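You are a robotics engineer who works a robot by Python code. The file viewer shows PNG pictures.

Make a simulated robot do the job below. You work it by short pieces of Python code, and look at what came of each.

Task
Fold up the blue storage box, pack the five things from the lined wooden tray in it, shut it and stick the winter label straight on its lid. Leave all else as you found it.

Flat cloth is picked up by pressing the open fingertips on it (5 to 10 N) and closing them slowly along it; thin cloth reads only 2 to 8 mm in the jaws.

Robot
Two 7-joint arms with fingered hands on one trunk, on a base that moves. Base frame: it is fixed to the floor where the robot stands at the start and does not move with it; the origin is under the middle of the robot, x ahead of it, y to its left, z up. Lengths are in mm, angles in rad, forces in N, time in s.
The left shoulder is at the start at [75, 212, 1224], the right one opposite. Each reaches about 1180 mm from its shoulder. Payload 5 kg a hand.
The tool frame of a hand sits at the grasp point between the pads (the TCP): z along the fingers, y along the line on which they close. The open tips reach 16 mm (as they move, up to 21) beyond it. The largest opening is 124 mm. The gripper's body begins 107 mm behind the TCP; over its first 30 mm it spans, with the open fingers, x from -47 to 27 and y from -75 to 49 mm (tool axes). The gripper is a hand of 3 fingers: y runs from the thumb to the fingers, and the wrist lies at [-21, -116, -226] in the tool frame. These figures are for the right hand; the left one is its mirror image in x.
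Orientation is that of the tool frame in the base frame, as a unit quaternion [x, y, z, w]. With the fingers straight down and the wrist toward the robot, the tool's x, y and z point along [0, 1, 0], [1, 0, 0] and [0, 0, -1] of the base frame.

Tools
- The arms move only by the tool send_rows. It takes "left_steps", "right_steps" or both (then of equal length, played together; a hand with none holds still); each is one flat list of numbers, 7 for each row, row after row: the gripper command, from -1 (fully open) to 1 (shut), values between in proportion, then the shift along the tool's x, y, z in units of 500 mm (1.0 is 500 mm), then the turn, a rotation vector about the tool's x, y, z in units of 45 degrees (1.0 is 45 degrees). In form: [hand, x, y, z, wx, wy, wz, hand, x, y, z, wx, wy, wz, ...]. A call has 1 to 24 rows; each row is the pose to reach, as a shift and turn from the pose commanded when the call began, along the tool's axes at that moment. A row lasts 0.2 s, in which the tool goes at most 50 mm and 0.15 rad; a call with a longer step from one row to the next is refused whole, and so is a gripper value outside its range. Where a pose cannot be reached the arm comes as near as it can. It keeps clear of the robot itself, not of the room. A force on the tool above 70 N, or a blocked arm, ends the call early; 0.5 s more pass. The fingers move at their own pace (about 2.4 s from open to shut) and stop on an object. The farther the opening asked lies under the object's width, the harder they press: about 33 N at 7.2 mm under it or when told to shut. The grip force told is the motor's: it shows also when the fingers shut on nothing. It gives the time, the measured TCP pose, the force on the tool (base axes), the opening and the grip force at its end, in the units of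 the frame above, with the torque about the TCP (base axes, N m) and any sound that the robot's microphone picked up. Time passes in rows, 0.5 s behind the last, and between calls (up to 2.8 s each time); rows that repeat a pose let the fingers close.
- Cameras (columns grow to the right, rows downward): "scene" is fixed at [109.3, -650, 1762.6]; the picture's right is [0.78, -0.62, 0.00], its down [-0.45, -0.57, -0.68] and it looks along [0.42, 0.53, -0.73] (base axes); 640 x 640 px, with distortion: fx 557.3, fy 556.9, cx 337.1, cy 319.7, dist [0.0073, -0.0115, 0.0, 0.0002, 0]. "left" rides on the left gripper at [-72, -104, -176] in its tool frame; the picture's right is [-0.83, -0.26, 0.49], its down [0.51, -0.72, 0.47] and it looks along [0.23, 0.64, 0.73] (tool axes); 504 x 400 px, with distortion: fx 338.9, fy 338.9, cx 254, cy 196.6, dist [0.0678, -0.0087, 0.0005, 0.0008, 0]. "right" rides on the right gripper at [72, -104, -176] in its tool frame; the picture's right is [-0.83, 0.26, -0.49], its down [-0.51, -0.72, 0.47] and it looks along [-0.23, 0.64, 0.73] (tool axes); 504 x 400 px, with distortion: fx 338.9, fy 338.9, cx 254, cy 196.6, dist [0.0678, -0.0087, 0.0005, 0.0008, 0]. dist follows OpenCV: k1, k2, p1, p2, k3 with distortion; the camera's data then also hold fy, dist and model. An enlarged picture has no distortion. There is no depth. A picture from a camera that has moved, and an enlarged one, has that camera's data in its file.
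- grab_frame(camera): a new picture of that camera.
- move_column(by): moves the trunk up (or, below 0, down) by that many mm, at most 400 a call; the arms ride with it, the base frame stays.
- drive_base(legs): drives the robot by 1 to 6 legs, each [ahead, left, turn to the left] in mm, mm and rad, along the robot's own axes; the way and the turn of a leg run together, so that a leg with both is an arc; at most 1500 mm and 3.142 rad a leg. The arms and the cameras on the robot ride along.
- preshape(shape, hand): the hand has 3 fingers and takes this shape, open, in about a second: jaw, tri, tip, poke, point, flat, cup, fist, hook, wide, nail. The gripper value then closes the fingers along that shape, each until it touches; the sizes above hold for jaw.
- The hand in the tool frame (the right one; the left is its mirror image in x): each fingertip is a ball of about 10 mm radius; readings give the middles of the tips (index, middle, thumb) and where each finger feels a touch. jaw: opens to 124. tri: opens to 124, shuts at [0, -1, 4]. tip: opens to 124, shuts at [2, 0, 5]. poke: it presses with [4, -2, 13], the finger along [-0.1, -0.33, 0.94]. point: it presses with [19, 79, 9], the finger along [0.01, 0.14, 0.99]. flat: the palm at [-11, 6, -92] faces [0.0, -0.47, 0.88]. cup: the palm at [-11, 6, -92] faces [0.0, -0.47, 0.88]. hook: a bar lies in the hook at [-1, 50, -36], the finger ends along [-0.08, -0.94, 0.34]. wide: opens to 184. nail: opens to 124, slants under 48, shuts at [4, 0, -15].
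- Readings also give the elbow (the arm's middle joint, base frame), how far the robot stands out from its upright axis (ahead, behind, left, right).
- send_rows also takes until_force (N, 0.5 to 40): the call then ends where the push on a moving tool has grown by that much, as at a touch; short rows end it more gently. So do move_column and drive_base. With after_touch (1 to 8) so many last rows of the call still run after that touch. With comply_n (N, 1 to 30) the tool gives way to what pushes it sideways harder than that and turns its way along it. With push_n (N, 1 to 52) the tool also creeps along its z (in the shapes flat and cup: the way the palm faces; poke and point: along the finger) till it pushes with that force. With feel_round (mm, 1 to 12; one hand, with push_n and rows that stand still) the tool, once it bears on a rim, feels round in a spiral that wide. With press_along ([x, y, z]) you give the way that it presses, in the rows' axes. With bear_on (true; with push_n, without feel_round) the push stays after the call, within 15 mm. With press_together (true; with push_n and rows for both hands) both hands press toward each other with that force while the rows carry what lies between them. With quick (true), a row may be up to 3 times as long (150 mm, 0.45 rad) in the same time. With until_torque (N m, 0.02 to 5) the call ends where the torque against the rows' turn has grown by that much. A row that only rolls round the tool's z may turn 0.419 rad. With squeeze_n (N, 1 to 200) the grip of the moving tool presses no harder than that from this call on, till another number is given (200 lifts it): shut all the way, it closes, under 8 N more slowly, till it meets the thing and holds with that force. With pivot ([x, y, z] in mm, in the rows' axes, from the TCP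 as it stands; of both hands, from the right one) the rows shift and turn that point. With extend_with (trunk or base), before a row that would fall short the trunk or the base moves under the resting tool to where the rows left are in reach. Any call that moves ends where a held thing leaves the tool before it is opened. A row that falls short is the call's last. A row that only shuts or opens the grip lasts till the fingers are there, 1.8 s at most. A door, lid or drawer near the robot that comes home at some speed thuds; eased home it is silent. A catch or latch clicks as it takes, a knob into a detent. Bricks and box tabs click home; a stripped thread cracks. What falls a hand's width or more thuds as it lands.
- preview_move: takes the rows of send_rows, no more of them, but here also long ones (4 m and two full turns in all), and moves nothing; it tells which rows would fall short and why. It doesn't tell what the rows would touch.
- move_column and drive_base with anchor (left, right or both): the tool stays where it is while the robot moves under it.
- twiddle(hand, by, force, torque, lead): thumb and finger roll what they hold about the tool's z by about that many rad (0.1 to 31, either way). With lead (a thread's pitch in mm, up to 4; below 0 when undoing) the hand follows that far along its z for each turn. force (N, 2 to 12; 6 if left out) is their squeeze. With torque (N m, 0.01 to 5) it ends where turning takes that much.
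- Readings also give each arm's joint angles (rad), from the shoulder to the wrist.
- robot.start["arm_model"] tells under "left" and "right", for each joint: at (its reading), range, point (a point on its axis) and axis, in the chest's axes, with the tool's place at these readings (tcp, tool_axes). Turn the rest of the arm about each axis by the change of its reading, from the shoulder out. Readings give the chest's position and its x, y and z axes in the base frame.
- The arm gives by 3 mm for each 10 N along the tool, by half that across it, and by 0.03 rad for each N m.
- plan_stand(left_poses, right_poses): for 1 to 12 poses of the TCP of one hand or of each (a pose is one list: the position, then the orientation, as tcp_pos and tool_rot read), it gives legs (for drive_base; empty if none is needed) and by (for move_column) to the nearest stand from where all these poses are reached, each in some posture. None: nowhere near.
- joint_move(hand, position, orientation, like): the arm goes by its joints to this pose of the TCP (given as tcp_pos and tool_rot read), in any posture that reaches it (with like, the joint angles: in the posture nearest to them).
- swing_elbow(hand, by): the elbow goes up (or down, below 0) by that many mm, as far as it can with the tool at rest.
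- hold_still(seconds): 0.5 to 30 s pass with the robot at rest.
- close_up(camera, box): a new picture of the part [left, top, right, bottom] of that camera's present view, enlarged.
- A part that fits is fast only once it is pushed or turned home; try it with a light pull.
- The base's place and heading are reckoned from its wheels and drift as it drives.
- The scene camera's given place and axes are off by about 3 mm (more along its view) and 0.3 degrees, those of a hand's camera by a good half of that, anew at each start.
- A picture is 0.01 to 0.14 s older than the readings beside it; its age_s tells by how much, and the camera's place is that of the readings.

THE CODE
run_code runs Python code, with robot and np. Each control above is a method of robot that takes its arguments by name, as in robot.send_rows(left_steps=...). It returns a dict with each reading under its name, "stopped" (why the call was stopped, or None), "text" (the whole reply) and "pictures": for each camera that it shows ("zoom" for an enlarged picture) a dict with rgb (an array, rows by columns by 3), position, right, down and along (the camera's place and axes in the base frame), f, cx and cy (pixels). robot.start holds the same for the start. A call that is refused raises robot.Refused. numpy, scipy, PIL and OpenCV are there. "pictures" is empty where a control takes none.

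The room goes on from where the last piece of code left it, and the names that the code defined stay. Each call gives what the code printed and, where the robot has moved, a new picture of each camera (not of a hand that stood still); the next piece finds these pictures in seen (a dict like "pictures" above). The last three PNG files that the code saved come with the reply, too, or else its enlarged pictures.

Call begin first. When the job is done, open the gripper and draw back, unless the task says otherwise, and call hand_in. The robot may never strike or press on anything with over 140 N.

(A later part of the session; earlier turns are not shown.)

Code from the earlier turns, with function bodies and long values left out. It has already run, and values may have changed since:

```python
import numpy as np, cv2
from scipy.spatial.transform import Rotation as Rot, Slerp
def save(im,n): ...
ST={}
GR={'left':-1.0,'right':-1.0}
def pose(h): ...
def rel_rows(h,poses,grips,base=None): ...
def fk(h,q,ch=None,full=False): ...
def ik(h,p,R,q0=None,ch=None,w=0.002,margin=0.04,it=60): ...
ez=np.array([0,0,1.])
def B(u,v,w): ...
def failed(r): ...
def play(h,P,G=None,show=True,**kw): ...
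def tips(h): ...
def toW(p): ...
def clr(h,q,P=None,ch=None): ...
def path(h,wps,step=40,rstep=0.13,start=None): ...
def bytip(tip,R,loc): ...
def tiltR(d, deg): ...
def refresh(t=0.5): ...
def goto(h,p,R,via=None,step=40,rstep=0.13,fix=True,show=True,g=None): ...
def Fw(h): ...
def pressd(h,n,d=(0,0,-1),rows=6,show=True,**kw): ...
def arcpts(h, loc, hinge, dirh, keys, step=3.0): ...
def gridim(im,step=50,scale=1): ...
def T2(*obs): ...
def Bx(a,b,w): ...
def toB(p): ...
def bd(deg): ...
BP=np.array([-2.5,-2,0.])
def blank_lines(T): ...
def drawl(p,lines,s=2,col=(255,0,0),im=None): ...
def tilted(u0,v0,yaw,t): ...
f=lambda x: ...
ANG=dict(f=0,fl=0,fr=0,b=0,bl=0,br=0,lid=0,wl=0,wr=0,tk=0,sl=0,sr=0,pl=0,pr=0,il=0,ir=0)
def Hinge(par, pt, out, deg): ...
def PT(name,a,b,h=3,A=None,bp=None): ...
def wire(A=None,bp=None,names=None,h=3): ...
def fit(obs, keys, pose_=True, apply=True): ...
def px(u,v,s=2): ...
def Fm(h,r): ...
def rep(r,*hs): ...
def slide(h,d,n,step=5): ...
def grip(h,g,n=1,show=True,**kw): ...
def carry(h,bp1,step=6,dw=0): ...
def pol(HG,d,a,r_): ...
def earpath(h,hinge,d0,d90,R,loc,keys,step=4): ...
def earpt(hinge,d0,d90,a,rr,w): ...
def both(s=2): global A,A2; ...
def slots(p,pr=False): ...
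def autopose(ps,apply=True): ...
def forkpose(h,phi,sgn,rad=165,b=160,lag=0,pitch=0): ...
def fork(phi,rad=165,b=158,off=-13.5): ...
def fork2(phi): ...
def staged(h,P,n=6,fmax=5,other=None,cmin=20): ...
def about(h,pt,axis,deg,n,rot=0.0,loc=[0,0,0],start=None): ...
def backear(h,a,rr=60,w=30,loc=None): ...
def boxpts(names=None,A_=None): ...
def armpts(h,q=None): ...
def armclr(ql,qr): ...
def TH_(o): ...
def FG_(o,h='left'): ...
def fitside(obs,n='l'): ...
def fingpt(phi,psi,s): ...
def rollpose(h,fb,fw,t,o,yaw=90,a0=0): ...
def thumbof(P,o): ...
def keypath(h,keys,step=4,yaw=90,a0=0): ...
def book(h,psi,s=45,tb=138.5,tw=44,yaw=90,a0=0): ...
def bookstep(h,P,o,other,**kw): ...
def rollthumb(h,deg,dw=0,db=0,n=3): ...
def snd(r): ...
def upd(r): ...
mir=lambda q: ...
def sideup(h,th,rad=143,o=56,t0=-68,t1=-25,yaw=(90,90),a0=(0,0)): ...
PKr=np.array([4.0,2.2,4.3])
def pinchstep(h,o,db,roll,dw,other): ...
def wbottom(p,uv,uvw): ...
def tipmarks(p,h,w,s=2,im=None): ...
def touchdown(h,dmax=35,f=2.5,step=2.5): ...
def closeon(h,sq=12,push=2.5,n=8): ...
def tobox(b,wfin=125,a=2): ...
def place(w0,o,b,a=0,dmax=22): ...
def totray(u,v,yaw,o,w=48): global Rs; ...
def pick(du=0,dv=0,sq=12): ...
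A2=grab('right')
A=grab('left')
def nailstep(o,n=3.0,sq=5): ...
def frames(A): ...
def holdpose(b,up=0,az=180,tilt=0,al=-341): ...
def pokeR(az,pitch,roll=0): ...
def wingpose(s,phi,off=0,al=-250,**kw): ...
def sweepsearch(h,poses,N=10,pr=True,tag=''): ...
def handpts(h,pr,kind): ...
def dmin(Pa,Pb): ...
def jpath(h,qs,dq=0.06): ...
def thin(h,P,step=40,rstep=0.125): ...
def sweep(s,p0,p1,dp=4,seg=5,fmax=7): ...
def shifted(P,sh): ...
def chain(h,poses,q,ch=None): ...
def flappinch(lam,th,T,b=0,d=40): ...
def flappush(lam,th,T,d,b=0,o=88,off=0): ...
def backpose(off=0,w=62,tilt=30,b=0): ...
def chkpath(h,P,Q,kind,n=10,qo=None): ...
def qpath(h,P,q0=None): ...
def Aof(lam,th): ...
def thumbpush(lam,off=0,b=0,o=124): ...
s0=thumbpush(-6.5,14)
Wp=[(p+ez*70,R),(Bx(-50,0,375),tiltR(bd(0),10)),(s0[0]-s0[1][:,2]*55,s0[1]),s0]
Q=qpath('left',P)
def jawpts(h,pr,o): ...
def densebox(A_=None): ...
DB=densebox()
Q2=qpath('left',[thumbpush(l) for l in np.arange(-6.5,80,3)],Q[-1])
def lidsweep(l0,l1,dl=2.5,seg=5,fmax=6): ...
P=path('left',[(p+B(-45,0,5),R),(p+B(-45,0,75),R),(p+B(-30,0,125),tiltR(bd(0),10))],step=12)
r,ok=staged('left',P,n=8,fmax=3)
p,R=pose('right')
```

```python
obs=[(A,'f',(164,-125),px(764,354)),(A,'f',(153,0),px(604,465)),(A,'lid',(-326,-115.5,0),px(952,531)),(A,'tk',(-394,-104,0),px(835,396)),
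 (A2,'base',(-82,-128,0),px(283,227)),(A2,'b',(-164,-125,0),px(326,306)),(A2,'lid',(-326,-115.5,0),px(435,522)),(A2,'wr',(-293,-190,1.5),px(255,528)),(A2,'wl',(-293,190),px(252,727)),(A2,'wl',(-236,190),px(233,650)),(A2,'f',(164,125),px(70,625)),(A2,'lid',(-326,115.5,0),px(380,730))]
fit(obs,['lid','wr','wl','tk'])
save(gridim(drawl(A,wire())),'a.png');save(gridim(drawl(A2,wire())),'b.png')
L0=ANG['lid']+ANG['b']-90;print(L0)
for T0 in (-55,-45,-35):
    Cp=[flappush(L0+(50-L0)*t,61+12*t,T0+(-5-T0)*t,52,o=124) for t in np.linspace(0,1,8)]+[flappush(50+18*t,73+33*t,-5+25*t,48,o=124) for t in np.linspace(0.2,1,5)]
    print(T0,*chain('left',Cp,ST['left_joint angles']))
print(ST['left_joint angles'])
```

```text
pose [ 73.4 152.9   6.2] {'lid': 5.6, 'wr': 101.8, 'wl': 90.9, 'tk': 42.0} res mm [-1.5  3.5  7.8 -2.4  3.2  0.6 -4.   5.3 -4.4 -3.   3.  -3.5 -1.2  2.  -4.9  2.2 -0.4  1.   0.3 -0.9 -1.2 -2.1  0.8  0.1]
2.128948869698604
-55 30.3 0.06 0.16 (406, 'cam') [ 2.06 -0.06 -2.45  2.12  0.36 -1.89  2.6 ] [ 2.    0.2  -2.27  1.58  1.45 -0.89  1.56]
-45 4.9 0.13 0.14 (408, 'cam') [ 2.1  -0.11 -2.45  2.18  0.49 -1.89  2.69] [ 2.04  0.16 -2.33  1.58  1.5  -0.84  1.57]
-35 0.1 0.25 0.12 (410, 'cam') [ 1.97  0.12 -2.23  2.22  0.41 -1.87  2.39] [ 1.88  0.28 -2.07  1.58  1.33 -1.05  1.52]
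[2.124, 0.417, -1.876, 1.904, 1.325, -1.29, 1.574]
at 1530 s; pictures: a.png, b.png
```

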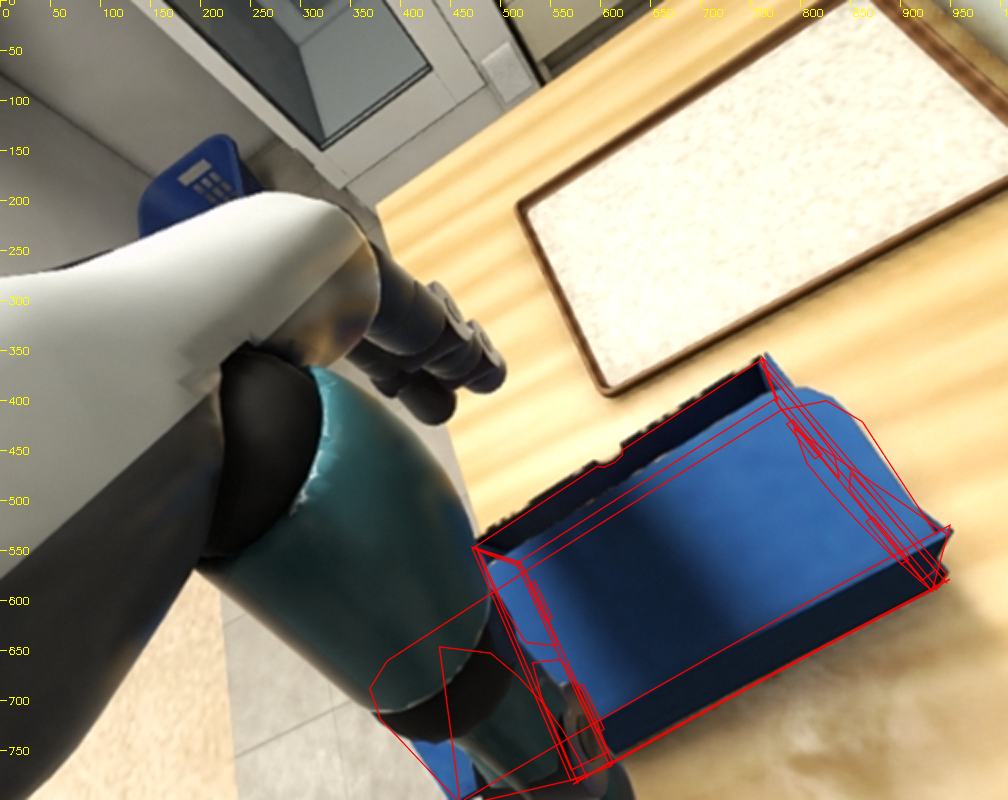

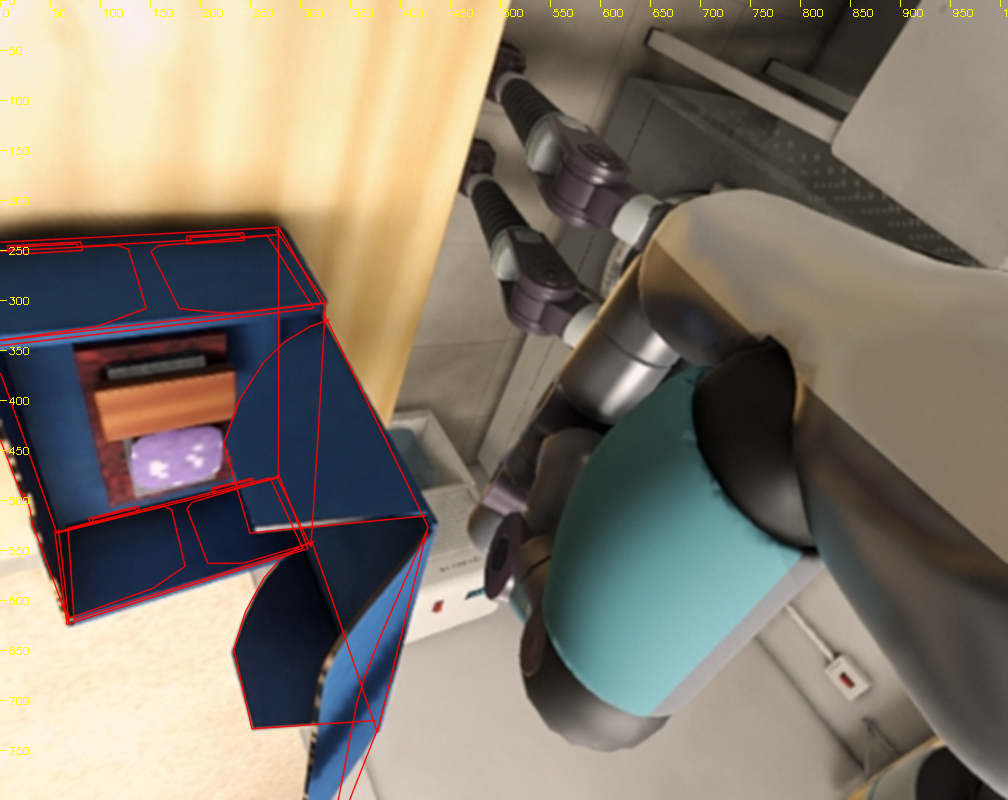

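```python
ANG['tk']=61;ANG['wl']=95;BP[0]+=1.5;BOXP=boxpts()
for T0 in (-55,-48):
    Cp=[flappush(L0+(50-L0)*t,61+12*t,T0+(-5-T0)*t,52,o=124) for t in np.linspace(0,1,10)]+[flappush(50+18*t,73+33*t,-5+25*t,48,o=124) for t in np.linspace(0.2,1,5)]
    res=sweepsearch('left',Cp,N=25,tag=str(T0))
for seed in ([0.5,0.3,-0.6,2.2,0.3,-0.8,1.5],[0.3,0.6,-0.3,2.2,-0.5,-0.8,1.5],[1.0,0.3,-1.2,2.2,0,-1.4,2.0]):
    print(*chain('left',Cp,seed))
```

```text
-55 [3.96, 0.16, 0.12, 406.0] [ 1.18  0.38 -1.73  2.1  -0.71 -1.89  1.58] [ 1.22  0.31 -1.16  1.57  0.74 -1.65  1.17] [-197.  571.  290.]
-55 [4.02, 0.17, 0.13, 406.0] [ 1.16  0.38 -1.7   2.1  -0.73 -1.87  1.56] [ 1.2   0.3  -1.13  1.57  0.72 -1.66  1.15] [-203.  573.  282.]
-55 [4.04, 0.17, 0.13, 406.0] [ 1.15  0.38 -1.7   2.1  -0.73 -1.87  1.56] [ 1.19  0.3  -1.13  1.57  0.71 -1.66  1.15] [-206.  573.  279.]
-48 [4.02, 0.16, 0.11, 407.0] [ 1.17  0.38 -1.65  2.15 -0.58 -1.89  1.53] [ 1.2   0.3  -1.13  1.57  0.72 -1.66  1.15] [-200.  573.  287.]
-48 [4.09, 0.17, 0.11, 407.0] [ 1.14  0.38 -1.62  2.15 -0.6  -1.87  1.51] [ 1.18  0.29 -1.1   1.57  0.7  -1.67  1.13] [-206.  573.  278.]
-48 [4.09, 0.17, 0.11, 407.0] [ 1.14  0.38 -1.62  2.15 -0.6  -1.87  1.51] [ 1.18  0.29 -1.1   1.57  0.7  -1.67  1.13] [-207.  573.  278.]
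0.0 0.13 0.11 (407, 'cam') [ 0.53  0.24 -1.04  2.15 -0.94 -1.42  1.05] [ 0.82 -0.05 -0.52  1.57  0.09 -1.88  0.63]
0.0 0.12 0.11 (407, 'cam') [ 0.42  0.16 -0.94  2.15 -0.99 -1.3   0.96] [ 0.78 -0.14 -0.41  1.57 -0.05 -1.88  0.52]
0.0 0.16 0.11 (407, 'cam') [ 1.17  0.38 -1.65  2.15 -0.58 -1.89  1.53] [ 1.2   0.3  -1.13  1.57  0.72 -1.66  1.15]
at 1530 s; pictures: none, as the robot has not moved
```

```python
print(toW(ST['left_elbow']))
r=upd(robot.swing_elbow(hand='left',by=-200));print(r['stopped'],ST['left_joint angles'],toW(ST['left_elbow']),toB(pose('left')[0]))
def c1(t,off=0): return flappush(L0+(58-L0)*t,61+11*min(1,t*3),-54+56*t,52,b=0,o=124,off=off)
s0=c1(0,12);p,R=pose('left')
Wp=[(s0[0]+B(-10,0,110),tiltR(bd(0),-25)),(s0[0]+B(-12,0,45),s0[1]),s0]
P=path('left',Wp,step=15);Q=qpath('left',P);DB=densebox()
print(toB(s0[0]),[dmin(jawpts('left',x,124),DB) for x in P[::2]],min(armclr(q,ST['right_joint angles']) for q in Q),min(clr('left',q,BOXP) for q in Q))
Q2=qpath('left',[c1(t) for t in np.linspace(0,1,20)],Q[-1]);print(min(armclr(q,ST['right_joint angles']) for q in Q2),[dmin(jawpts('left',c1(t),124),densebox(Aof(L0+(58-L0)*t,61+11*min(1,t*3)))) for t in (0,.3,.6,1)])
```

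```text
[-141.25  589.    693.1 ]
None [1.669, 0.435, -1.344, 1.908, 1.045, -1.71, 1.405] [-123.75  600.16  505.7 ] [-34.24   3.38 350.  ]
maxerr 6.2 [ 2.12 -0.25 -2.55  2.14  0.54 -1.99  2.83]
[-90.83  -4.   235.29] [72.8, 78.7, 94.9, 83.0, 68.1, 58.7, 36.2] (236, 'hand', 'hand') (73, 'hand')
maxerr 7.2 [ 2.16  0.1  -2.43  1.75  1.06 -0.86  2.06]
(173, 'cam', 'hand') [13.2, 13.2, 13.2, 13.2]
at 1532 s; pictures: scene
```

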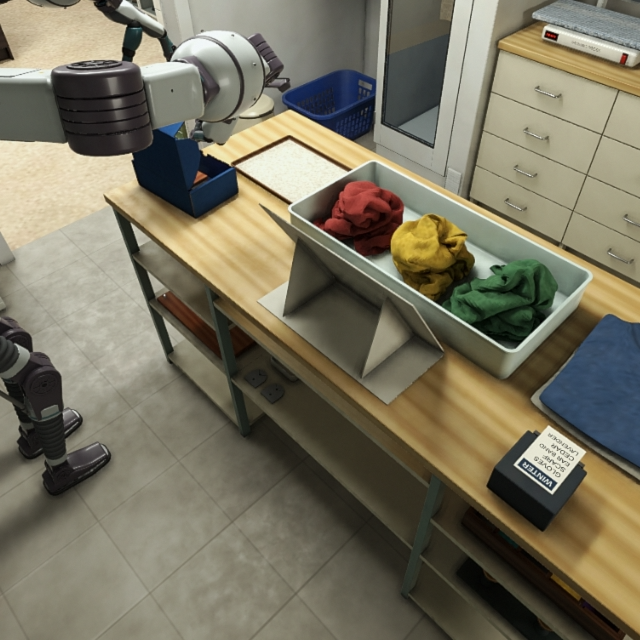

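```python
r=upd(robot.swing_elbow(hand='left',by=-260));print(r['stopped'],ST['left_joint angles'],toW(ST['left_elbow']),toB(pose('left')[0]))
P=path('left',Wp,step=15);Q=qpath('left',P)
print([q[5].round(2) for q in Q],min(armclr(q,ST['right_joint angles']) for q in Q),min(clr('left',q,BOXP) for q in Q),toW(fk('left',Q[-1],full=True)[2][3]))
Q2=qpath('left',[c1(t) for t in np.linspace(0,1,20)],Q[-1]);print([q[5].round(2) for q in Q2],toW(fk('left',Q2[-1],full=True)[2][3]))
```

```text
None [1.333, 0.293, -0.951, 1.906, 0.74, -1.998, 1.166] [-141.14  537.65  365.1 ] [-34.44   3.42 349.6 ]
maxerr 6.2 [ 2.12 -0.25 -2.55  2.14  0.53 -1.99  2.83]
[np.float64(-1.99), np.float64(-1.99), np.float64(-1.99), np.float64(-1.99), np.float64(-1.99), np.float64(-1.99), np.float64(-1.99), np.float64(-1.99), np.float64(-1.99), np.float64(-1.97), np.float64(-1.99), np.float64(-1.99), np.float64(-1.99), np.float64(-1.99)] (236, 'hand', 'hand') (73, 'hand') [-123.66  290.86  673.82]
maxerr 7.2 [ 2.16  0.1  -2.43  1.75  1.06 -0.86  2.06]
[np.float64(-1.99), np.float64(-1.97), np.float64(-1.9), np.float64(-1.83), np.float64(-1.77), np.float64(-1.7), np.float64(-1.63), np.float64(-1.56), np.float64(-1.49), np.float64(-1.43), np.float64(-1.36), np.float64(-1.3), np.float64(-1.24), np.float64(-1.17), np.float64(-1.12), np.float64(-1.06), np.float64(-1.0), np.float64(-0.95), np.float64(-0.91), np.float64(-0.86)] [-110.69  452.94  699.28]
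at 1534 s; pictures: scene
```

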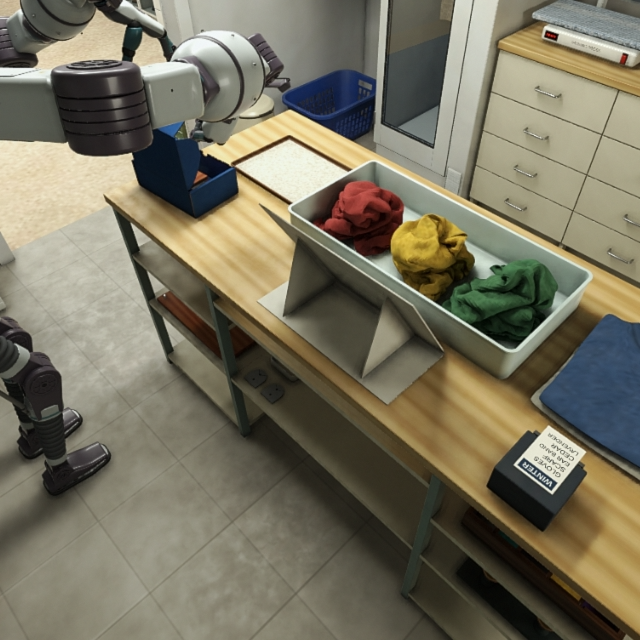

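```python
tgt=(s0[0]+B(-20,0,55),s0[1])
qs,e,a=ik('left',*tgt,np.array([0.75,0.3,-1.25,2.15,-0.85,-1.6,1.2]),margin=0.15);print(qs,e,toW(fk('left',qs,full=True)[2][3]))
P4,Q4=jpath('left',[np.array(ST['left_joint angles']),qs],0.02);chkpath('left',P4,Q4,'jaw')
print([dmin(jawpts('left',x,124),DB) for x in P4[::6]])
P5=path('left',[s0],step=10,start=tgt);Q5=qpath('left',P5,qs)
Q2=qpath('left',[c1(t) for t in np.linspace(0,1,20)],Q5[-1]);print([float(q[5].round(2)) for q in Q2],[toW(fk('left',q,full=True)[2][3]).round() for q in Q2[::6]],min(clr('left',q,BOXP) for q in Q2))
```

```text
[ 0.78  0.31 -1.27  2.24 -0.93 -1.65  1.13] 0.007904937861759463 [-313.17  544.01  165.18]
left hand-box 0.8 hand-card 404.6 low 237.0 arm-card (410, 'cam') arm-box (60, 'hand') arms (191, 'cam', 'hand') tcp [[-33.0, 4.0, 347.0], [-18.0, 2.0, 300.0], [-16.0, -1.0, 271.0], [-31.0, -3.0, 261.0], [-63.0, -4.0, 268.0], [-111.0, -2.0, 290.0]]
[72.7, 70.6, 61.4, 41.7, 24.7, 10.8, 5.6, 7.7, 11.5, 17.3, 25.0, 33.9, 44.8, 58.4]
maxerr 0.1 [ 0.75  0.34 -1.29  2.14 -0.96 -1.58  1.25]
maxerr 0.2 [ 0.9   0.17 -0.82  1.75  0.13 -1.72  0.92]
[-1.57, -1.57, -1.57, -1.57, -1.58, -1.58, -1.59, -1.6, -1.61, -1.62, -1.63, -1.64, -1.65, -1.66, -1.67, -1.68, -1.69, -1.7, -1.71, -1.72] [array([-328.,  560.,  161.]), array([-304.,  543.,  171.]), array([-278.,  519.,  183.]), array([-253.,  490.,  198.])] (-22, 'hand')
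at 1534 s; pictures: none, as the robot has not moved
```

```python
p,R=pose('left');r=goto('left',p+B(-30,30,50),R,step=15,fix=False);print(ST['left_joint angles'])
tgt=(s0[0]+B(-50,30,130),s0[1])
qs,e,a=ik('left',*tgt,np.array([0.7,0.3,-1.25,2.2,-0.85,-1.6,1.1]),margin=0.15);print(qs,e,toW(fk('left',qs,full=True)[2][3]))
P4,Q4=jpath('left',[np.array(ST['left_joint angles']),qs],0.02);chkpath('left',P4,Q4,'jaw')
print([dmin(jawpts('left',x,124),DB) for x in P4[::6]],[float(q[5].round(2)) for q in Q4[::6]])
```

```text
left tcp [-60.7  35.9 399.8] tips [[7.7, 22.0, 382.7], [10.1, 46.8, 382.5], [-131.4, 41.3, 409.8]] F [-0.1  0.3 -0.4] w 119.0 clr (551, 'cam')
[1.59, 0.452, -1.138, 2.0, 1.038, -1.895, 1.358]
[ 0.84  0.29 -1.24  2.36 -0.91 -1.77  0.98] 15.760627567696458 [-288.06  530.54  178.27]
left hand-box 33.8 hand-card 432.8 low 292.0 arm-card (442, 'cam') arm-box (118, 'hand') arms (218, 'wrist', 'upper') tcp [[-60.0, 35.0, 397.0], [-42.0, 18.0, 348.0], [-40.0, 3.0, 321.0], [-56.0, -7.0, 317.0], [-85.0, -3.0, 331.0], [-129.0, 20.0, 359.0]]
[104.7, 94.8, 87.5, 82.4, 78.6, 73.3, 62.7, 54.7, 49.9, 48.3, 49.4, 53.2, 59.2, 67.3, 76.9, 88.2, 100.8] [-1.89, -1.89, -1.88, -1.87, -1.86, -1.86, -1.85, -1.84, -1.83, -1.82, -1.82, -1.81, -1.8, -1.79, -1.79, -1.78, -1.77]
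at 1535 s; pictures: scene, left
```

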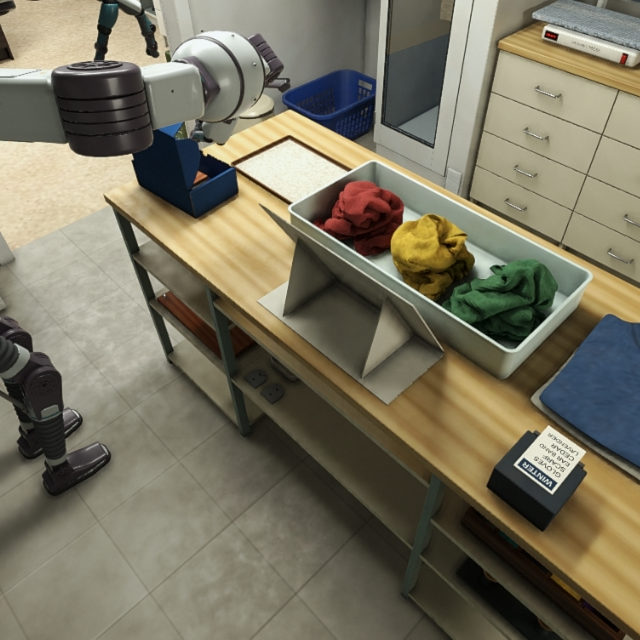

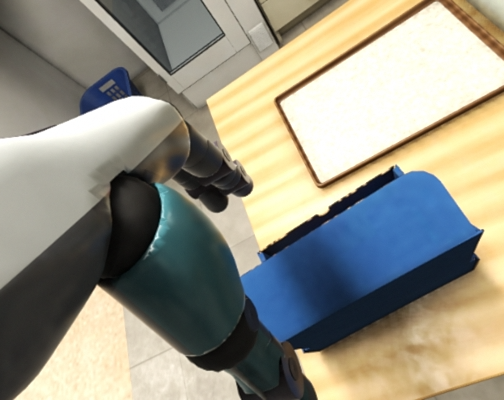

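```python
def jmove(h,q):
    p,R=fk(h,q)
    r=upd(robot.joint_move(hand=h,position=[float(x) for x in p],orientation=[float(x) for x in Rot.from_matrix(R).as_quat()],like=[float(x) for x in q]))
    print((r['stopped'] or '')[:80],ST[h+'_joint angles'],toB(pose(h)[0]).round(),Fm(h,r).round(1));return r
q0=np.array(ST['left_joint angles'])
for t in (0.2,0.4,0.6,0.8,1.0):
    q=q0+(qs-q0)*t;r=jmove('left',q)
    if r['stopped'] or np.abs(np.array(ST['left_joint angles'])-q).max()>0.35: print('off',q.round(2));break
print(toW(ST['left_elbow']),ST['chest position'])
P5=path('left',[(s0[0]+B(-5,0,45),s0[1]),s0],step=12);Q5=qpath('left',P5);print([dmin(jawpts('left',x,124),DB) for x in P5[::2]])
```

```text
[1.525, 0.449, -1.253, 2.072, 0.714, -1.812, 1.358] [-42.  19. 347.] [0.3 0.2 0. ]
 [1.435, 0.426, -1.323, 2.14, 0.365, -1.801, 1.353] [-38.   3. 323.] [-0.3 -0.9  0.1]
 [1.368, 0.408, -1.407, 2.217, 0.028, -1.833, 1.367] [-54.  -7. 321.] [0.8 0.6 0. ]
 [1.319, 0.386, -1.503, 2.288, -0.291, -1.929, 1.381] [-85.  -3. 333.] [0.3 0.4 1.2]
 [2.386, -0.23, -2.419, 2.361, 0.719, -2.011, 2.876] [-128.   19.  362.] [ 0.5 -0.6  0. ]
off [ 0.84  0.29 -1.24  2.36 -0.91 -1.77  0.98]
[-175.94  295.64  795.2 ] [-31.1, 728.0, 1360.9]
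maxerr 6.1 [ 2.11 -0.24 -2.55  2.13  0.52 -1.99  2.82]
[95.7, 80.2, 68.2, 59.4, 53.5, 35.4]
at 1545 s; pictures: scene, left
```

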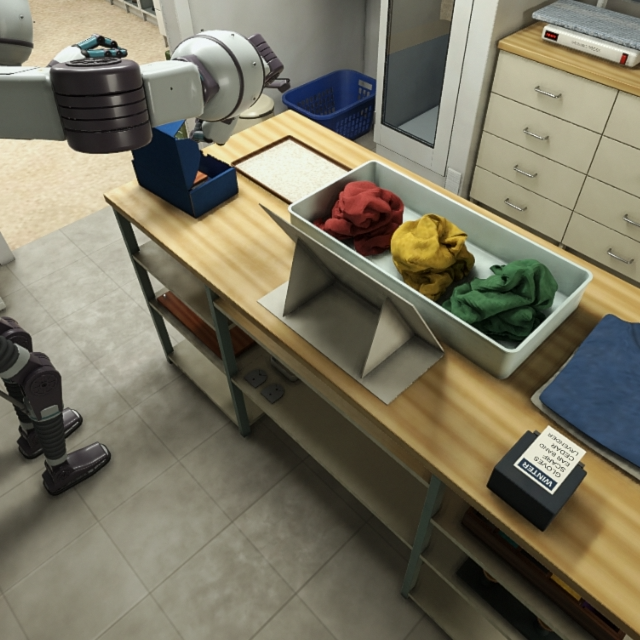

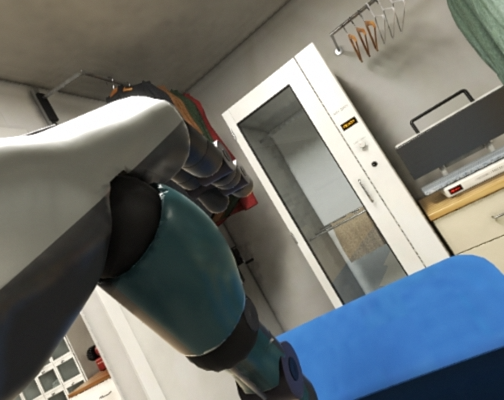

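```python
def c1ang(t): return L0+(58-L0)*max(0,(t-0.08)/0.92),61+11*min(1,t*5)
def c1(t,off=0): return flappush(*c1ang(t),np.interp(t,[0,0.15,1],[-48,-46,0]),52,b=0,o=124,off=off)
s0=c1(0,12)
P5=path('left',[(s0[0]+B(-5,0,45),s0[1]),s0],step=12);Q5=qpath('left',P5);print([dmin(jawpts('left',x,124),DB) for x in P5[::2]])
Q2=qpath('left',[c1(t) for t in np.linspace(0,1,20)],Q5[-1]);print([float(q[5].round(2)) for q in Q2],min(armclr(q,ST['right_joint angles']) for q in Q5+Q2))
print(robot.preview_move(left_steps=rel_rows('left',P5[::2]+[c1(t) for t in np.linspace(0,1,12)],[-1]*(len(P5[::2])+12)))['text'][:600])
both()
```

```text
maxerr 0.2 [ 2.18 -0.26 -2.55  2.17  0.59 -1.89  2.87]
[97.6, 85.5, 76.1, 69.7, 56.5, 35.4]
maxerr 0.2 [ 2.17  0.06 -2.48  1.76  1.02 -0.84  2.14]
[-1.9, -1.89, -1.87, -1.83, -1.76, -1.7, -1.63, -1.56, -1.49, -1.42, -1.36, -1.29, -1.23, -1.17, -1.11, -1.05, -0.99, -0.94, -0.89, -0.84] (173, 'cam', 'hand')
every row is in reach
left fingertips at the last pose, as now bent (base frame): [[735.0, 752.0, 947.0], [731.0, 776.0, 946.0], [594.0, 729.0, 948.0]]
at 1545 s; pictures: scene, a.png, b.png
```

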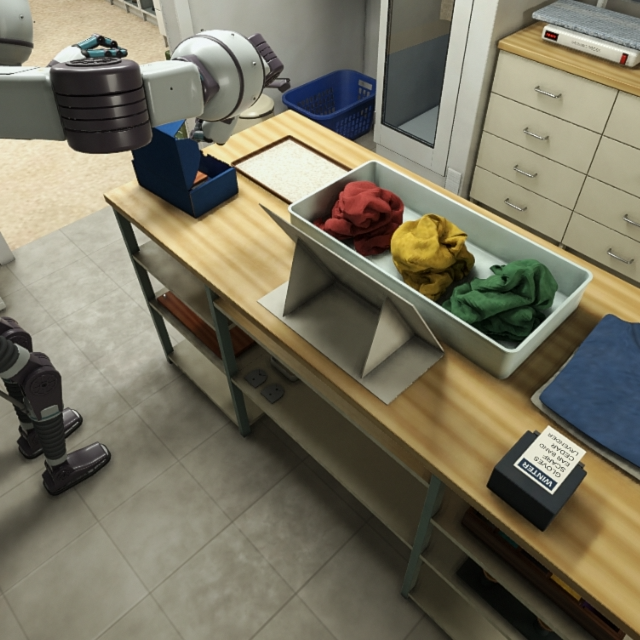

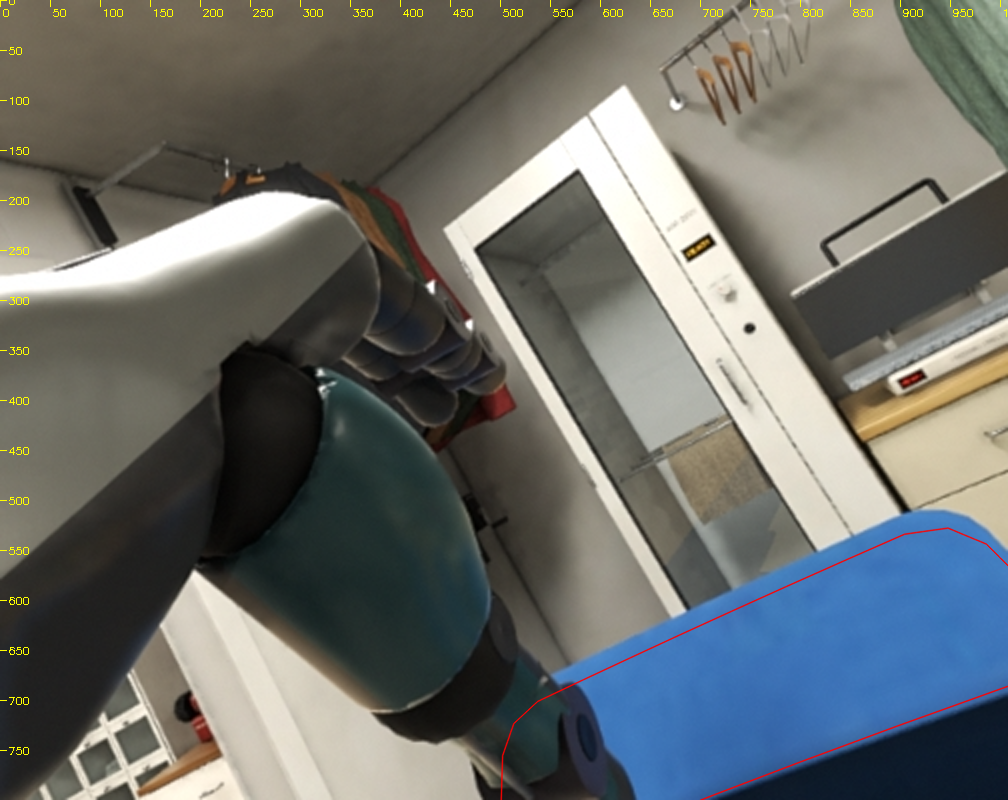

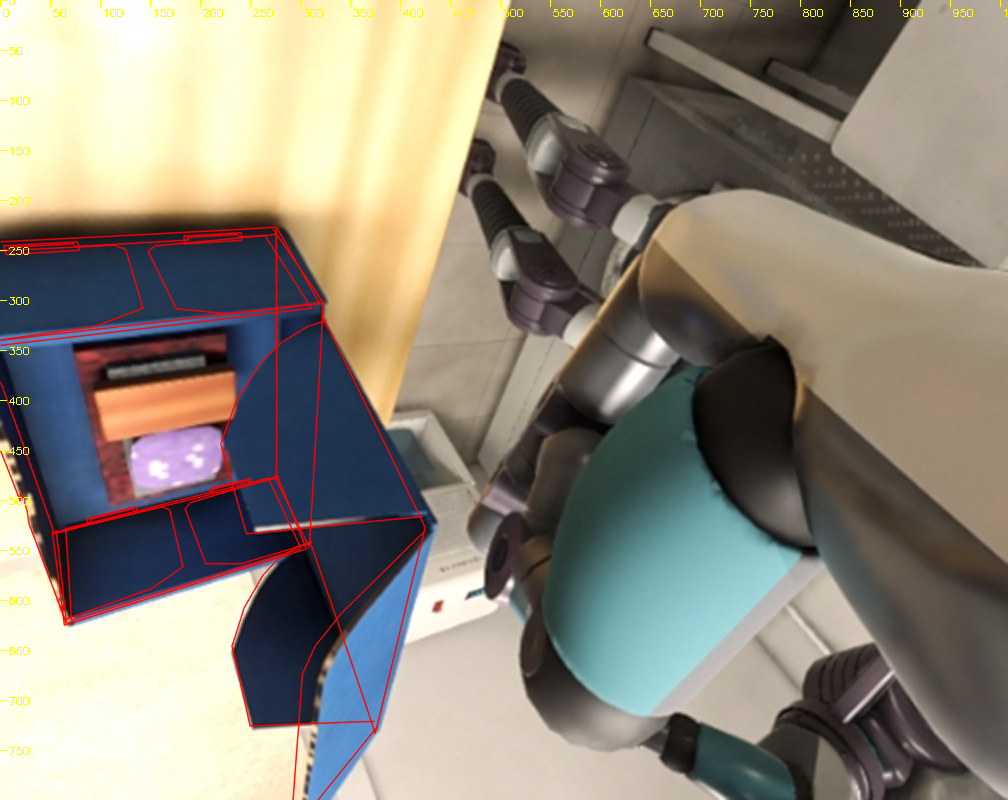

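```python
r,ok=staged('left',P5,n=6,fmax=2.5)
def runt(f,t0,t1,dt=0.03,seg=4,fmax=7,h='left',o=None):
    ts=np.linspace(t0,t1,int(np.ceil(abs(t1-t0)/dt))+1)[1:]
    for i in range(0,len(ts),seg):
        P=[f(x) for x in ts[i:i+seg]];r=play(h,P+[P[-1]]*2,show=False);F=Fm(h,r)
        print(round(ts[i:i+seg][-1],2),F.round(1),r.get(h+'_touch'),(Fm(o,r).round(1),r.get(o+'_touch')) if o else '')
        if failed(r) or np.linalg.norm(F)>fmax: print('halt',r['stopped']);break
    return ts[i:i+seg][-1]
if ok:
    r=goto('left',*c1(0,0),step=4,fix=False)
    t=runt(c1,0,0.36);ANG.update(Aof(*c1ang(t)))
both()
```

```text
6 / 12 F [-0.2  0.   0.1] []  440
12 / 12 F [ 0.3  0.5 -0.3] []  424
left tcp [-90.2  -3.6 230.4] tips [[-38.8, -12.3, 280.0], [-38.5, 12.7, 280.3], [-136.3, -3.7, 175.6]] F [-0.1 -0.3  0.2] w 119.0 clr (421, 'cam')
0.12 [-0.  -0.8  0.5] [None, [16.6, 67.6, 13.4], None] 
0.24 [ 0.1 -0.4  1.5] [[-9.1, 67.1, 10.9], [14.9, 67.6, 11.9], None] 
0.36 [-0.7 -0.3  2. ] [None, [15.7, 67.2, 12.1], None]
at 1555 s; pictures: scene, left, a.png, b.png
```

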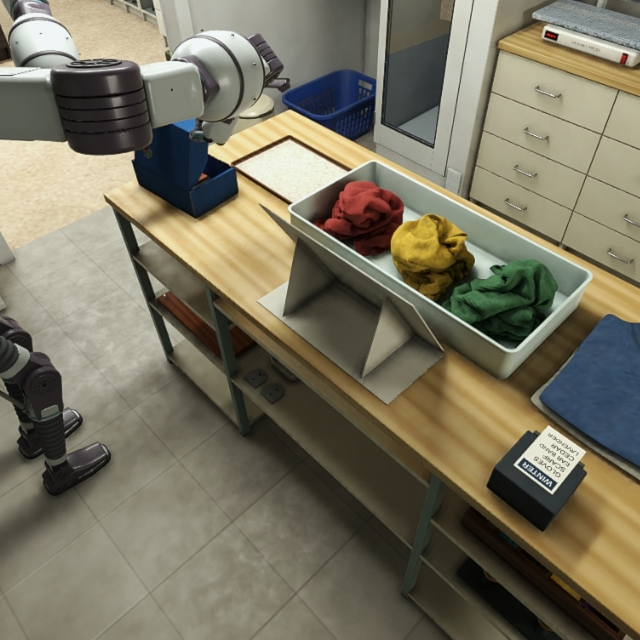

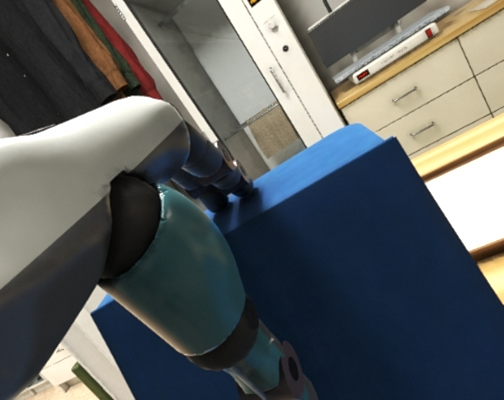

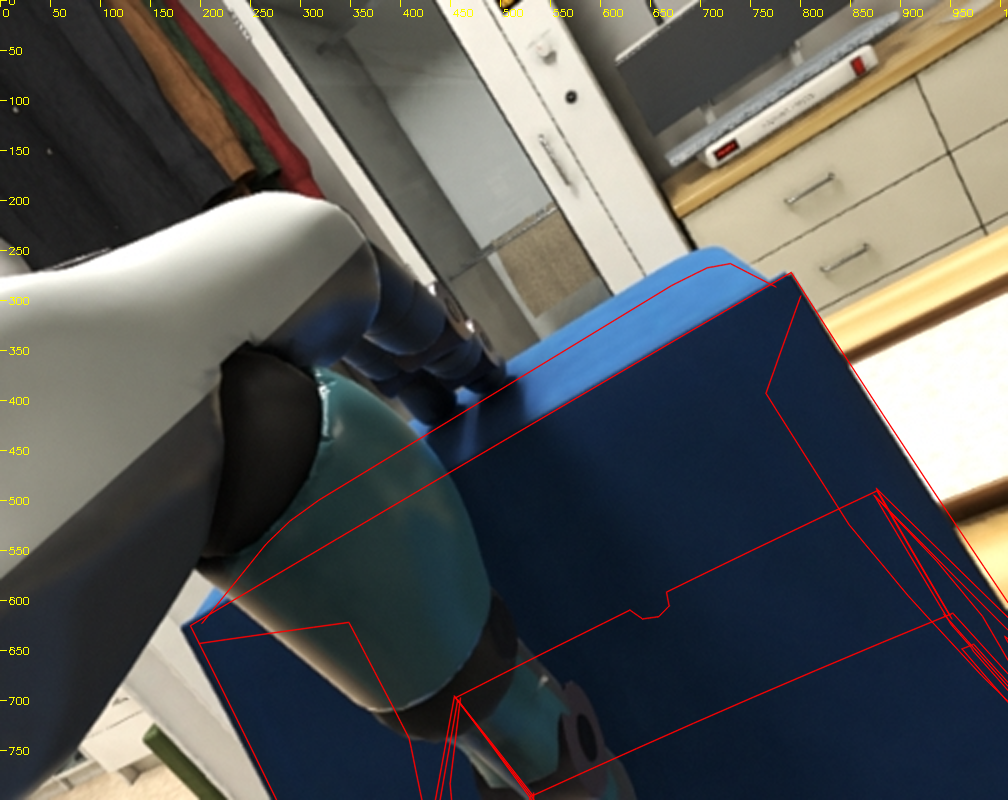

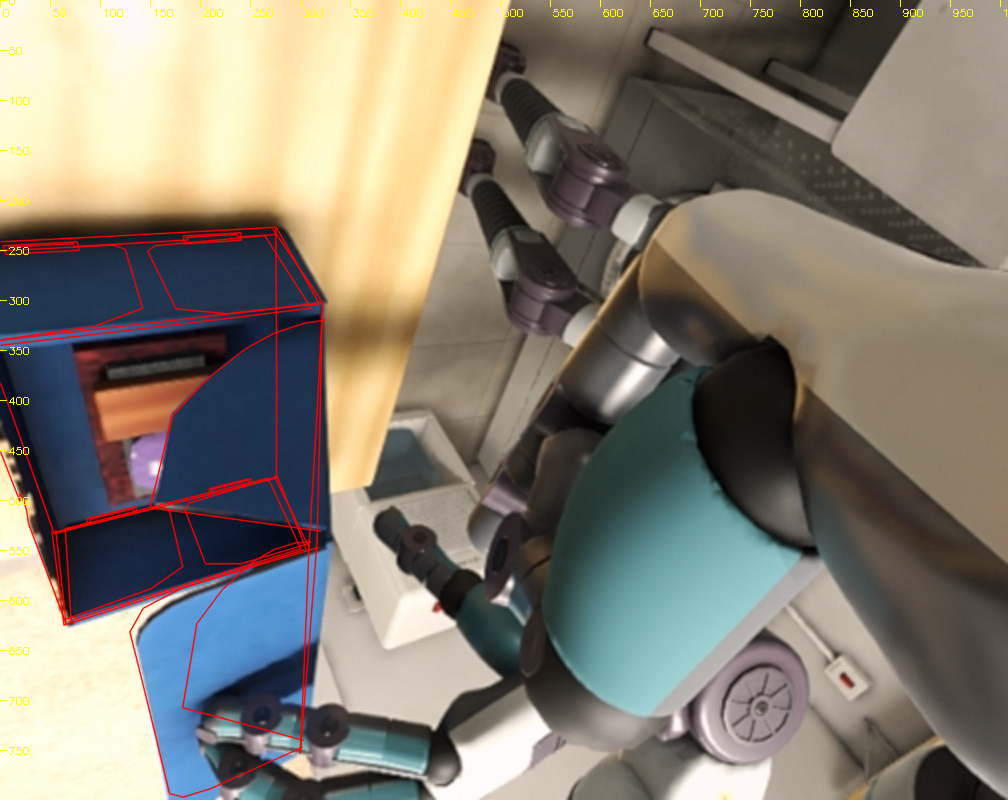

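```python
t=runt(c1,0.36,1.0,fmax=5);ANG.update(Aof(*c1ang(t)))
both()
```

```text
0.48 [-0.5 -0.   1.7] [[-10.0, 65.8, 10.5], [15.9, 66.9, 12.0], None] 
0.59 [-0.  -0.5  1.6] [[-8.7, 66.5, 11.0], [16.7, 66.7, 11.2], None] 
0.71 [ 0.3 -0.2  2. ] [[-9.4, 64.6, 9.4], [14.5, 67.2, 11.6], None] 
0.83 [ 0.8 -0.3  1.8] [None, [16.1, 66.3, 10.7], None] 
0.94 [1.2 0.1 1.4] [None, [15.0, 66.6, 11.0], None] 
1.0 [ 1.1 -0.9  1.6] [[-9.0, 64.5, 9.7], [15.3, 65.5, 10.9], None]
at 1564 s; pictures: scene, left, a.png, b.png
```

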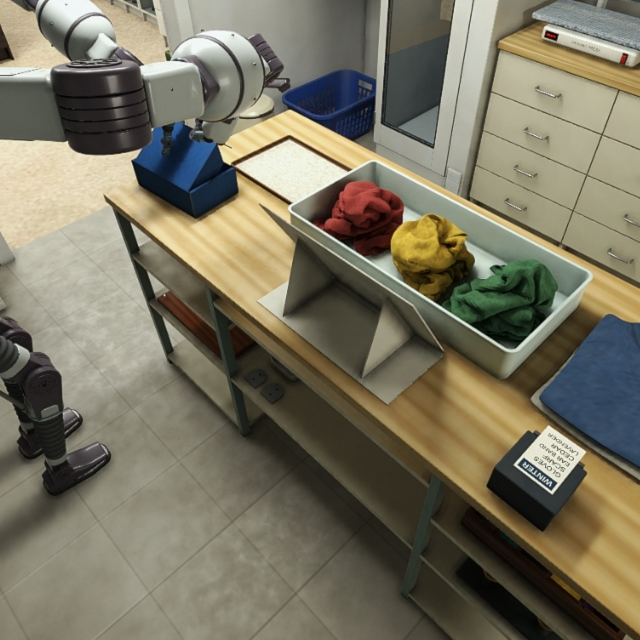

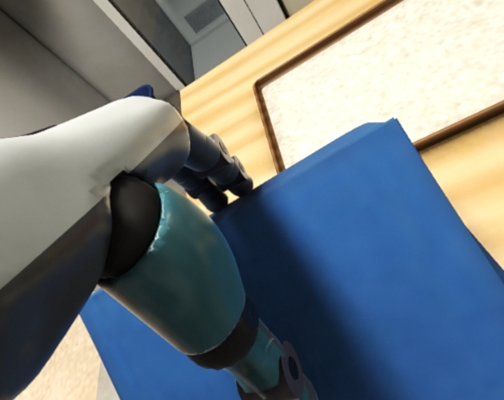

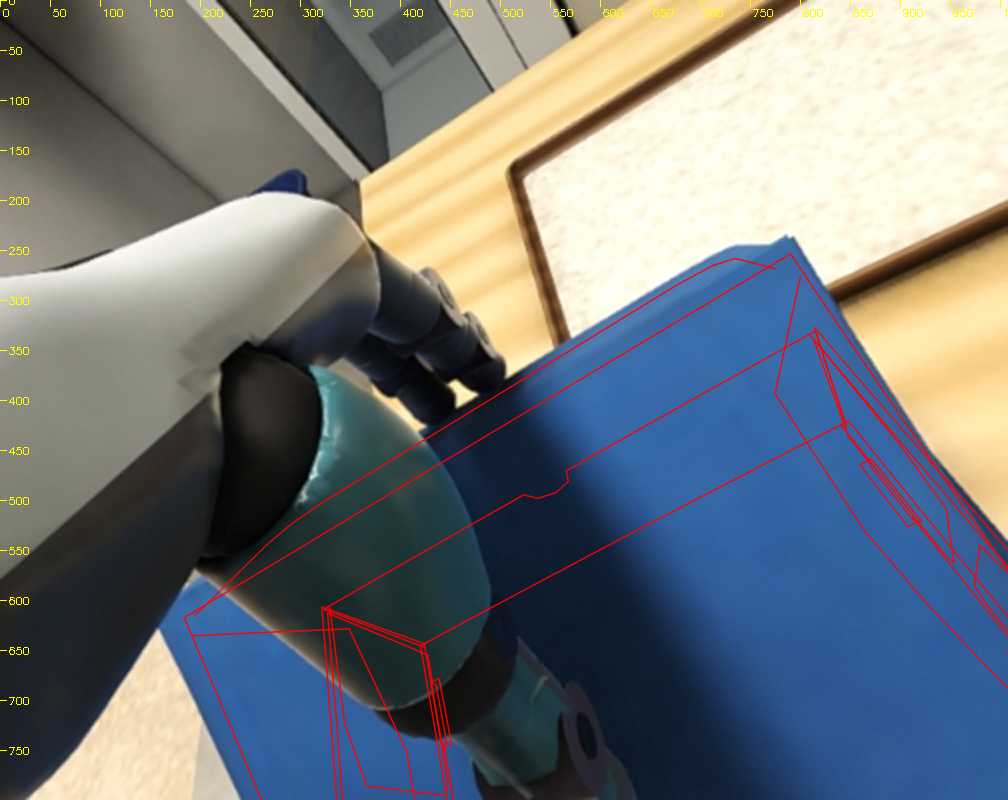

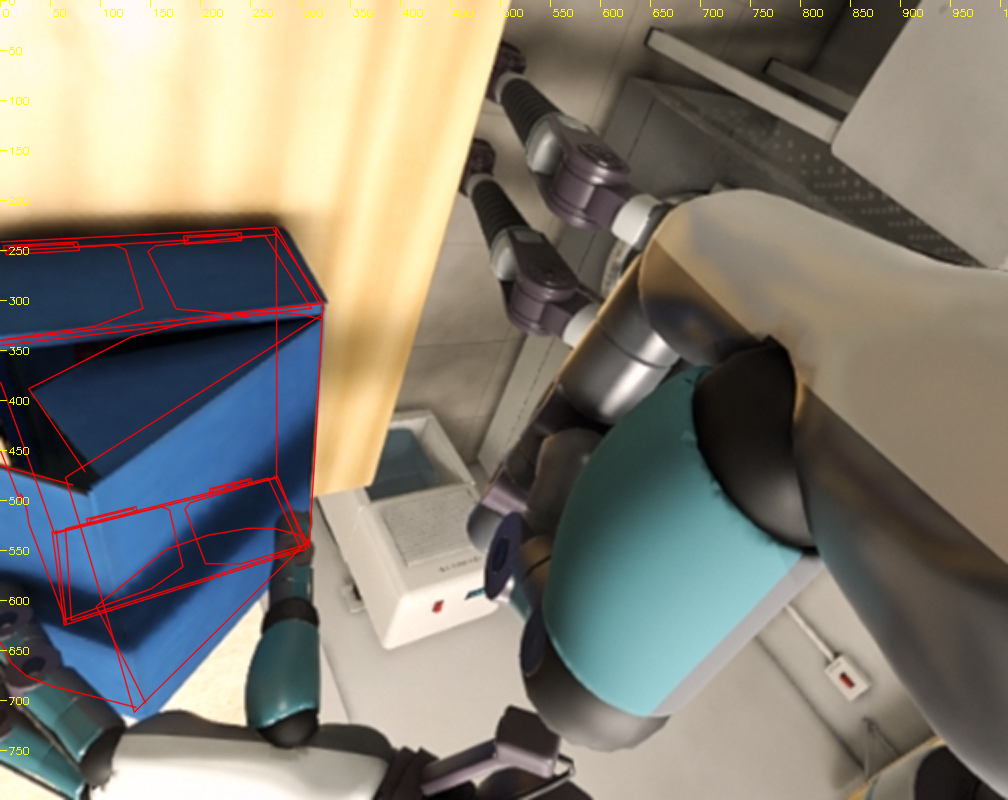

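```python
ANG.update(Aof(55,75));BOXP=boxpts()
def backpk(az,pitch,roll,b=-40,w=62,off=0):
    return bytip(Bx(-83-w*np.sin(np.radians(90-ANG['b']))-10-off,b,w),pokeR(az,pitch,-roll),PKr)
BW=np.array([PT('b',a,b,0) for a in np.linspace(-83,-164,10) for b in np.linspace(-125,125,26)]+[PT('lid',a,b,0) for a in np.linspace(-164,-326,17) for b in np.linspace(-115,115,24)])
LH=handpts('left',pose('left'),'jaw');ql=np.array(ST['left_joint angles']);qr0=np.array(ST['right_joint angles']);print(qr0)
for az in (25,35,45):
  for pitch in (15,25,35):
    for roll in (-40,-10,20,50):
        pr=backpk(az,pitch,roll);c=chain('right',[backpk(az,pitch,roll,w=160,off=60),pr],qr0);hp=handpts('right',pr,'poke')
        if c[0]<3 and c[1]>0.1: print((az,pitch,roll),c[1],c[3],c[5],'wall',dmin(hp,BW),'low',(hp[:,2].min()-800).round(),'LH',dmin(hp,LH),armclr(ql,c[5])[0])
```

```text
[ 1.99  1.08 -1.99  1.59  2.46 -1.44  2.38]
(45, 15, -40) 0.3 (124, 'fore2') [ 1.66  0.98 -2.18  1.93  2.38 -0.27  2.7 ] wall 3.6 low 20.0 LH 82.9 134
at 1564 s; pictures: none, as the robot has not moved
```

```python
bp0=backpose(3);bp1=backpose(75,90);bp2=(bp1[0]+B(-20,-150,150),bp1[1])
qb,e,a=ik('right',*bp2,np.array([1.5,1.3,-1.7,2.1,0.9,-0.8,-0.3]),margin=0.15);print(qb,e,toB(bp2[0]))
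Pb=path('right',[bp1,bp0],step=15,start=bp2);Qb=qpath('right',Pb,qb);chkpath('right',Pb,Qb,'jaw')
print('LH',min(dmin(handpts('right',x,'jaw'),LH) for x in Pb),'wall',dmin(jawpts('right',bp0,124),BW))
for x in (flappush(55,106,10,48,o=124),flappush(69,106,20,46,o=124)): print(dmin(handpts('right',bp0,'jaw'),handpts('left',x,'jaw')))
P2,Q2=jpath('right',[qr0,qb],0.02);chkpath('right',P2,Q2,'jaw');print('LH',min(dmin(handpts('right',x,'jaw'),LH) for x in P2[::3]),[float(q[5].round(2)) for q in Q2[::15]])
```

```text
[ 1.62  1.48 -1.68  2.36  1.72 -0.63 -1.27] 0.004224040656051087 [-218.2  -147.48  241.73]
maxerr 0.2 [ 1.42  0.94 -1.78  2.03  1.14 -0.42 -0.79]
right hand-box 2.8 hand-card 285.1 low 42.0 arm-card (153, 'fore2') arm-box (69, 'hand') arms (61, 'cam', 'wrist') tcp [[-216.0, -138.0, 232.0], [-206.0, -98.0, 192.0], [-197.0, -59.0, 152.0], [-187.0, -20.0, 112.0], [-158.0, -1.0, 82.0], [-108.0, -1.0, 64.0]]
LH 85.6 wall 13.7
77.0
81.7
right hand-box 155.9 hand-card 143.5 low 205.0 arm-card (161, 'fore2') arm-box (188, 'hand') arms (80, 'cam', 'hand') tcp [[-67.0, -202.0, 311.0], [-114.0, -171.0, 296.0], [-172.0, -157.0, 274.0], [-217.0, -158.0, 244.0], [-229.0, -160.0, 225.0], [-218.0, -147.0, 242.0]]
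LH 51.2 [-1.43, -1.36, -1.3, -1.23, -1.17, -1.1, -1.04, -0.97, -0.9, -0.84, -0.77, -0.71, -0.64]
at 1564 s; pictures: none, as the robot has not moved
```

```python
p,R=pose('right');P1=path('right',[(Bx(-140,-255,330),R)],step=25);Q1=qpath('right',P1);chkpath('right',P1,Q1,'poke')
bp3=(bp2[0]+B(30,-100,70),bp2[1]);qb2,e,a=ik('right',*bp3,qb,margin=0.15);print(qb2,e)
P2,Q2=jpath('right',[Q1[-1],qb2],0.02);chkpath('right',P2,Q2,'jaw');mL=min(dmin(handpts('right',x,'jaw'),LH) for x in P2[::3]);print('LH',mL)
if e<2 and mL>80 and min(clr('right',q)[0] for q in Q2)>90:
    r,ok=staged('right',P1,n=12,fmax=3,other='left',cmin=60)
    P2,Q2=jpath('right',[np.array(ST['right_joint angles']),qb2],0.02);PP=thin('right',P2)
    if ok: r,ok=staged('right',PP,n=10,fmax=3,other='left',cmin=60)
    print(ST['right_joint angles'],toW(ST['right_elbow']),toB(tips('left')).round(1))
```

```text
maxerr 0.0 [ 2.06  1.27 -2.01  1.71  2.41 -1.51  2.38]
right hand-box 209.2 hand-card 105.9 low 271.0 arm-card (142, 'hand') arm-box (269, 'hand') arms (190, 'cam', 'hand') tcp [[-84.0, -216.0, 316.0], [-84.0, -216.0, 316.0], [-103.0, -229.0, 320.0], [-103.0, -229.0, 320.0], [-121.0, -242.0, 325.0], [-140.0, -255.0, 330.0]]
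[ 1.71  1.6  -1.58  2.21  2.07 -0.86 -1.58] 0.005237707821138147
right hand-box 244.7 hand-card 92.1 low 281.0 arm-card (133, 'hand') arm-box (283, 'hand') arms (164, 'cam', 'hand') tcp [[-140.0, -254.0, 330.0], [-170.0, -226.0, 344.0], [-212.0, -218.0, 340.0], [-237.0, -227.0, 319.0], [-230.0, -242.0, 301.0], [-199.0, -250.0, 312.0]]
LH 122.1
4 / 4 F [-0.4 -0.1  0.2] [] [1.5 0.2 1.5] 134
10 / 40 F [0.2 0.5 0.2] [] [1.3 0.2 1.5] 155
20 / 40 F [-0.1  0.2  0.4] [] [0.6 0.3 1.4] 193
30 / 40 F [ 0.1 -0.5 -0.4] [] [1.2 0.4 0.9] 220
40 / 40 F [ 0.3 -0.3  0. ] [] [ 1.4 -0.   1.3] 246
[1.684, 1.593, -1.574, 2.199, 2.075, -0.852, -1.588] [-547.58 -474.6   558.7 ] [[ 86.5 -11.3 144. ]
 [ 97.   11.5 145.8]
 [-45.3  -3.5 147.4]]
at 1576 s; pictures: scene, right, left
```

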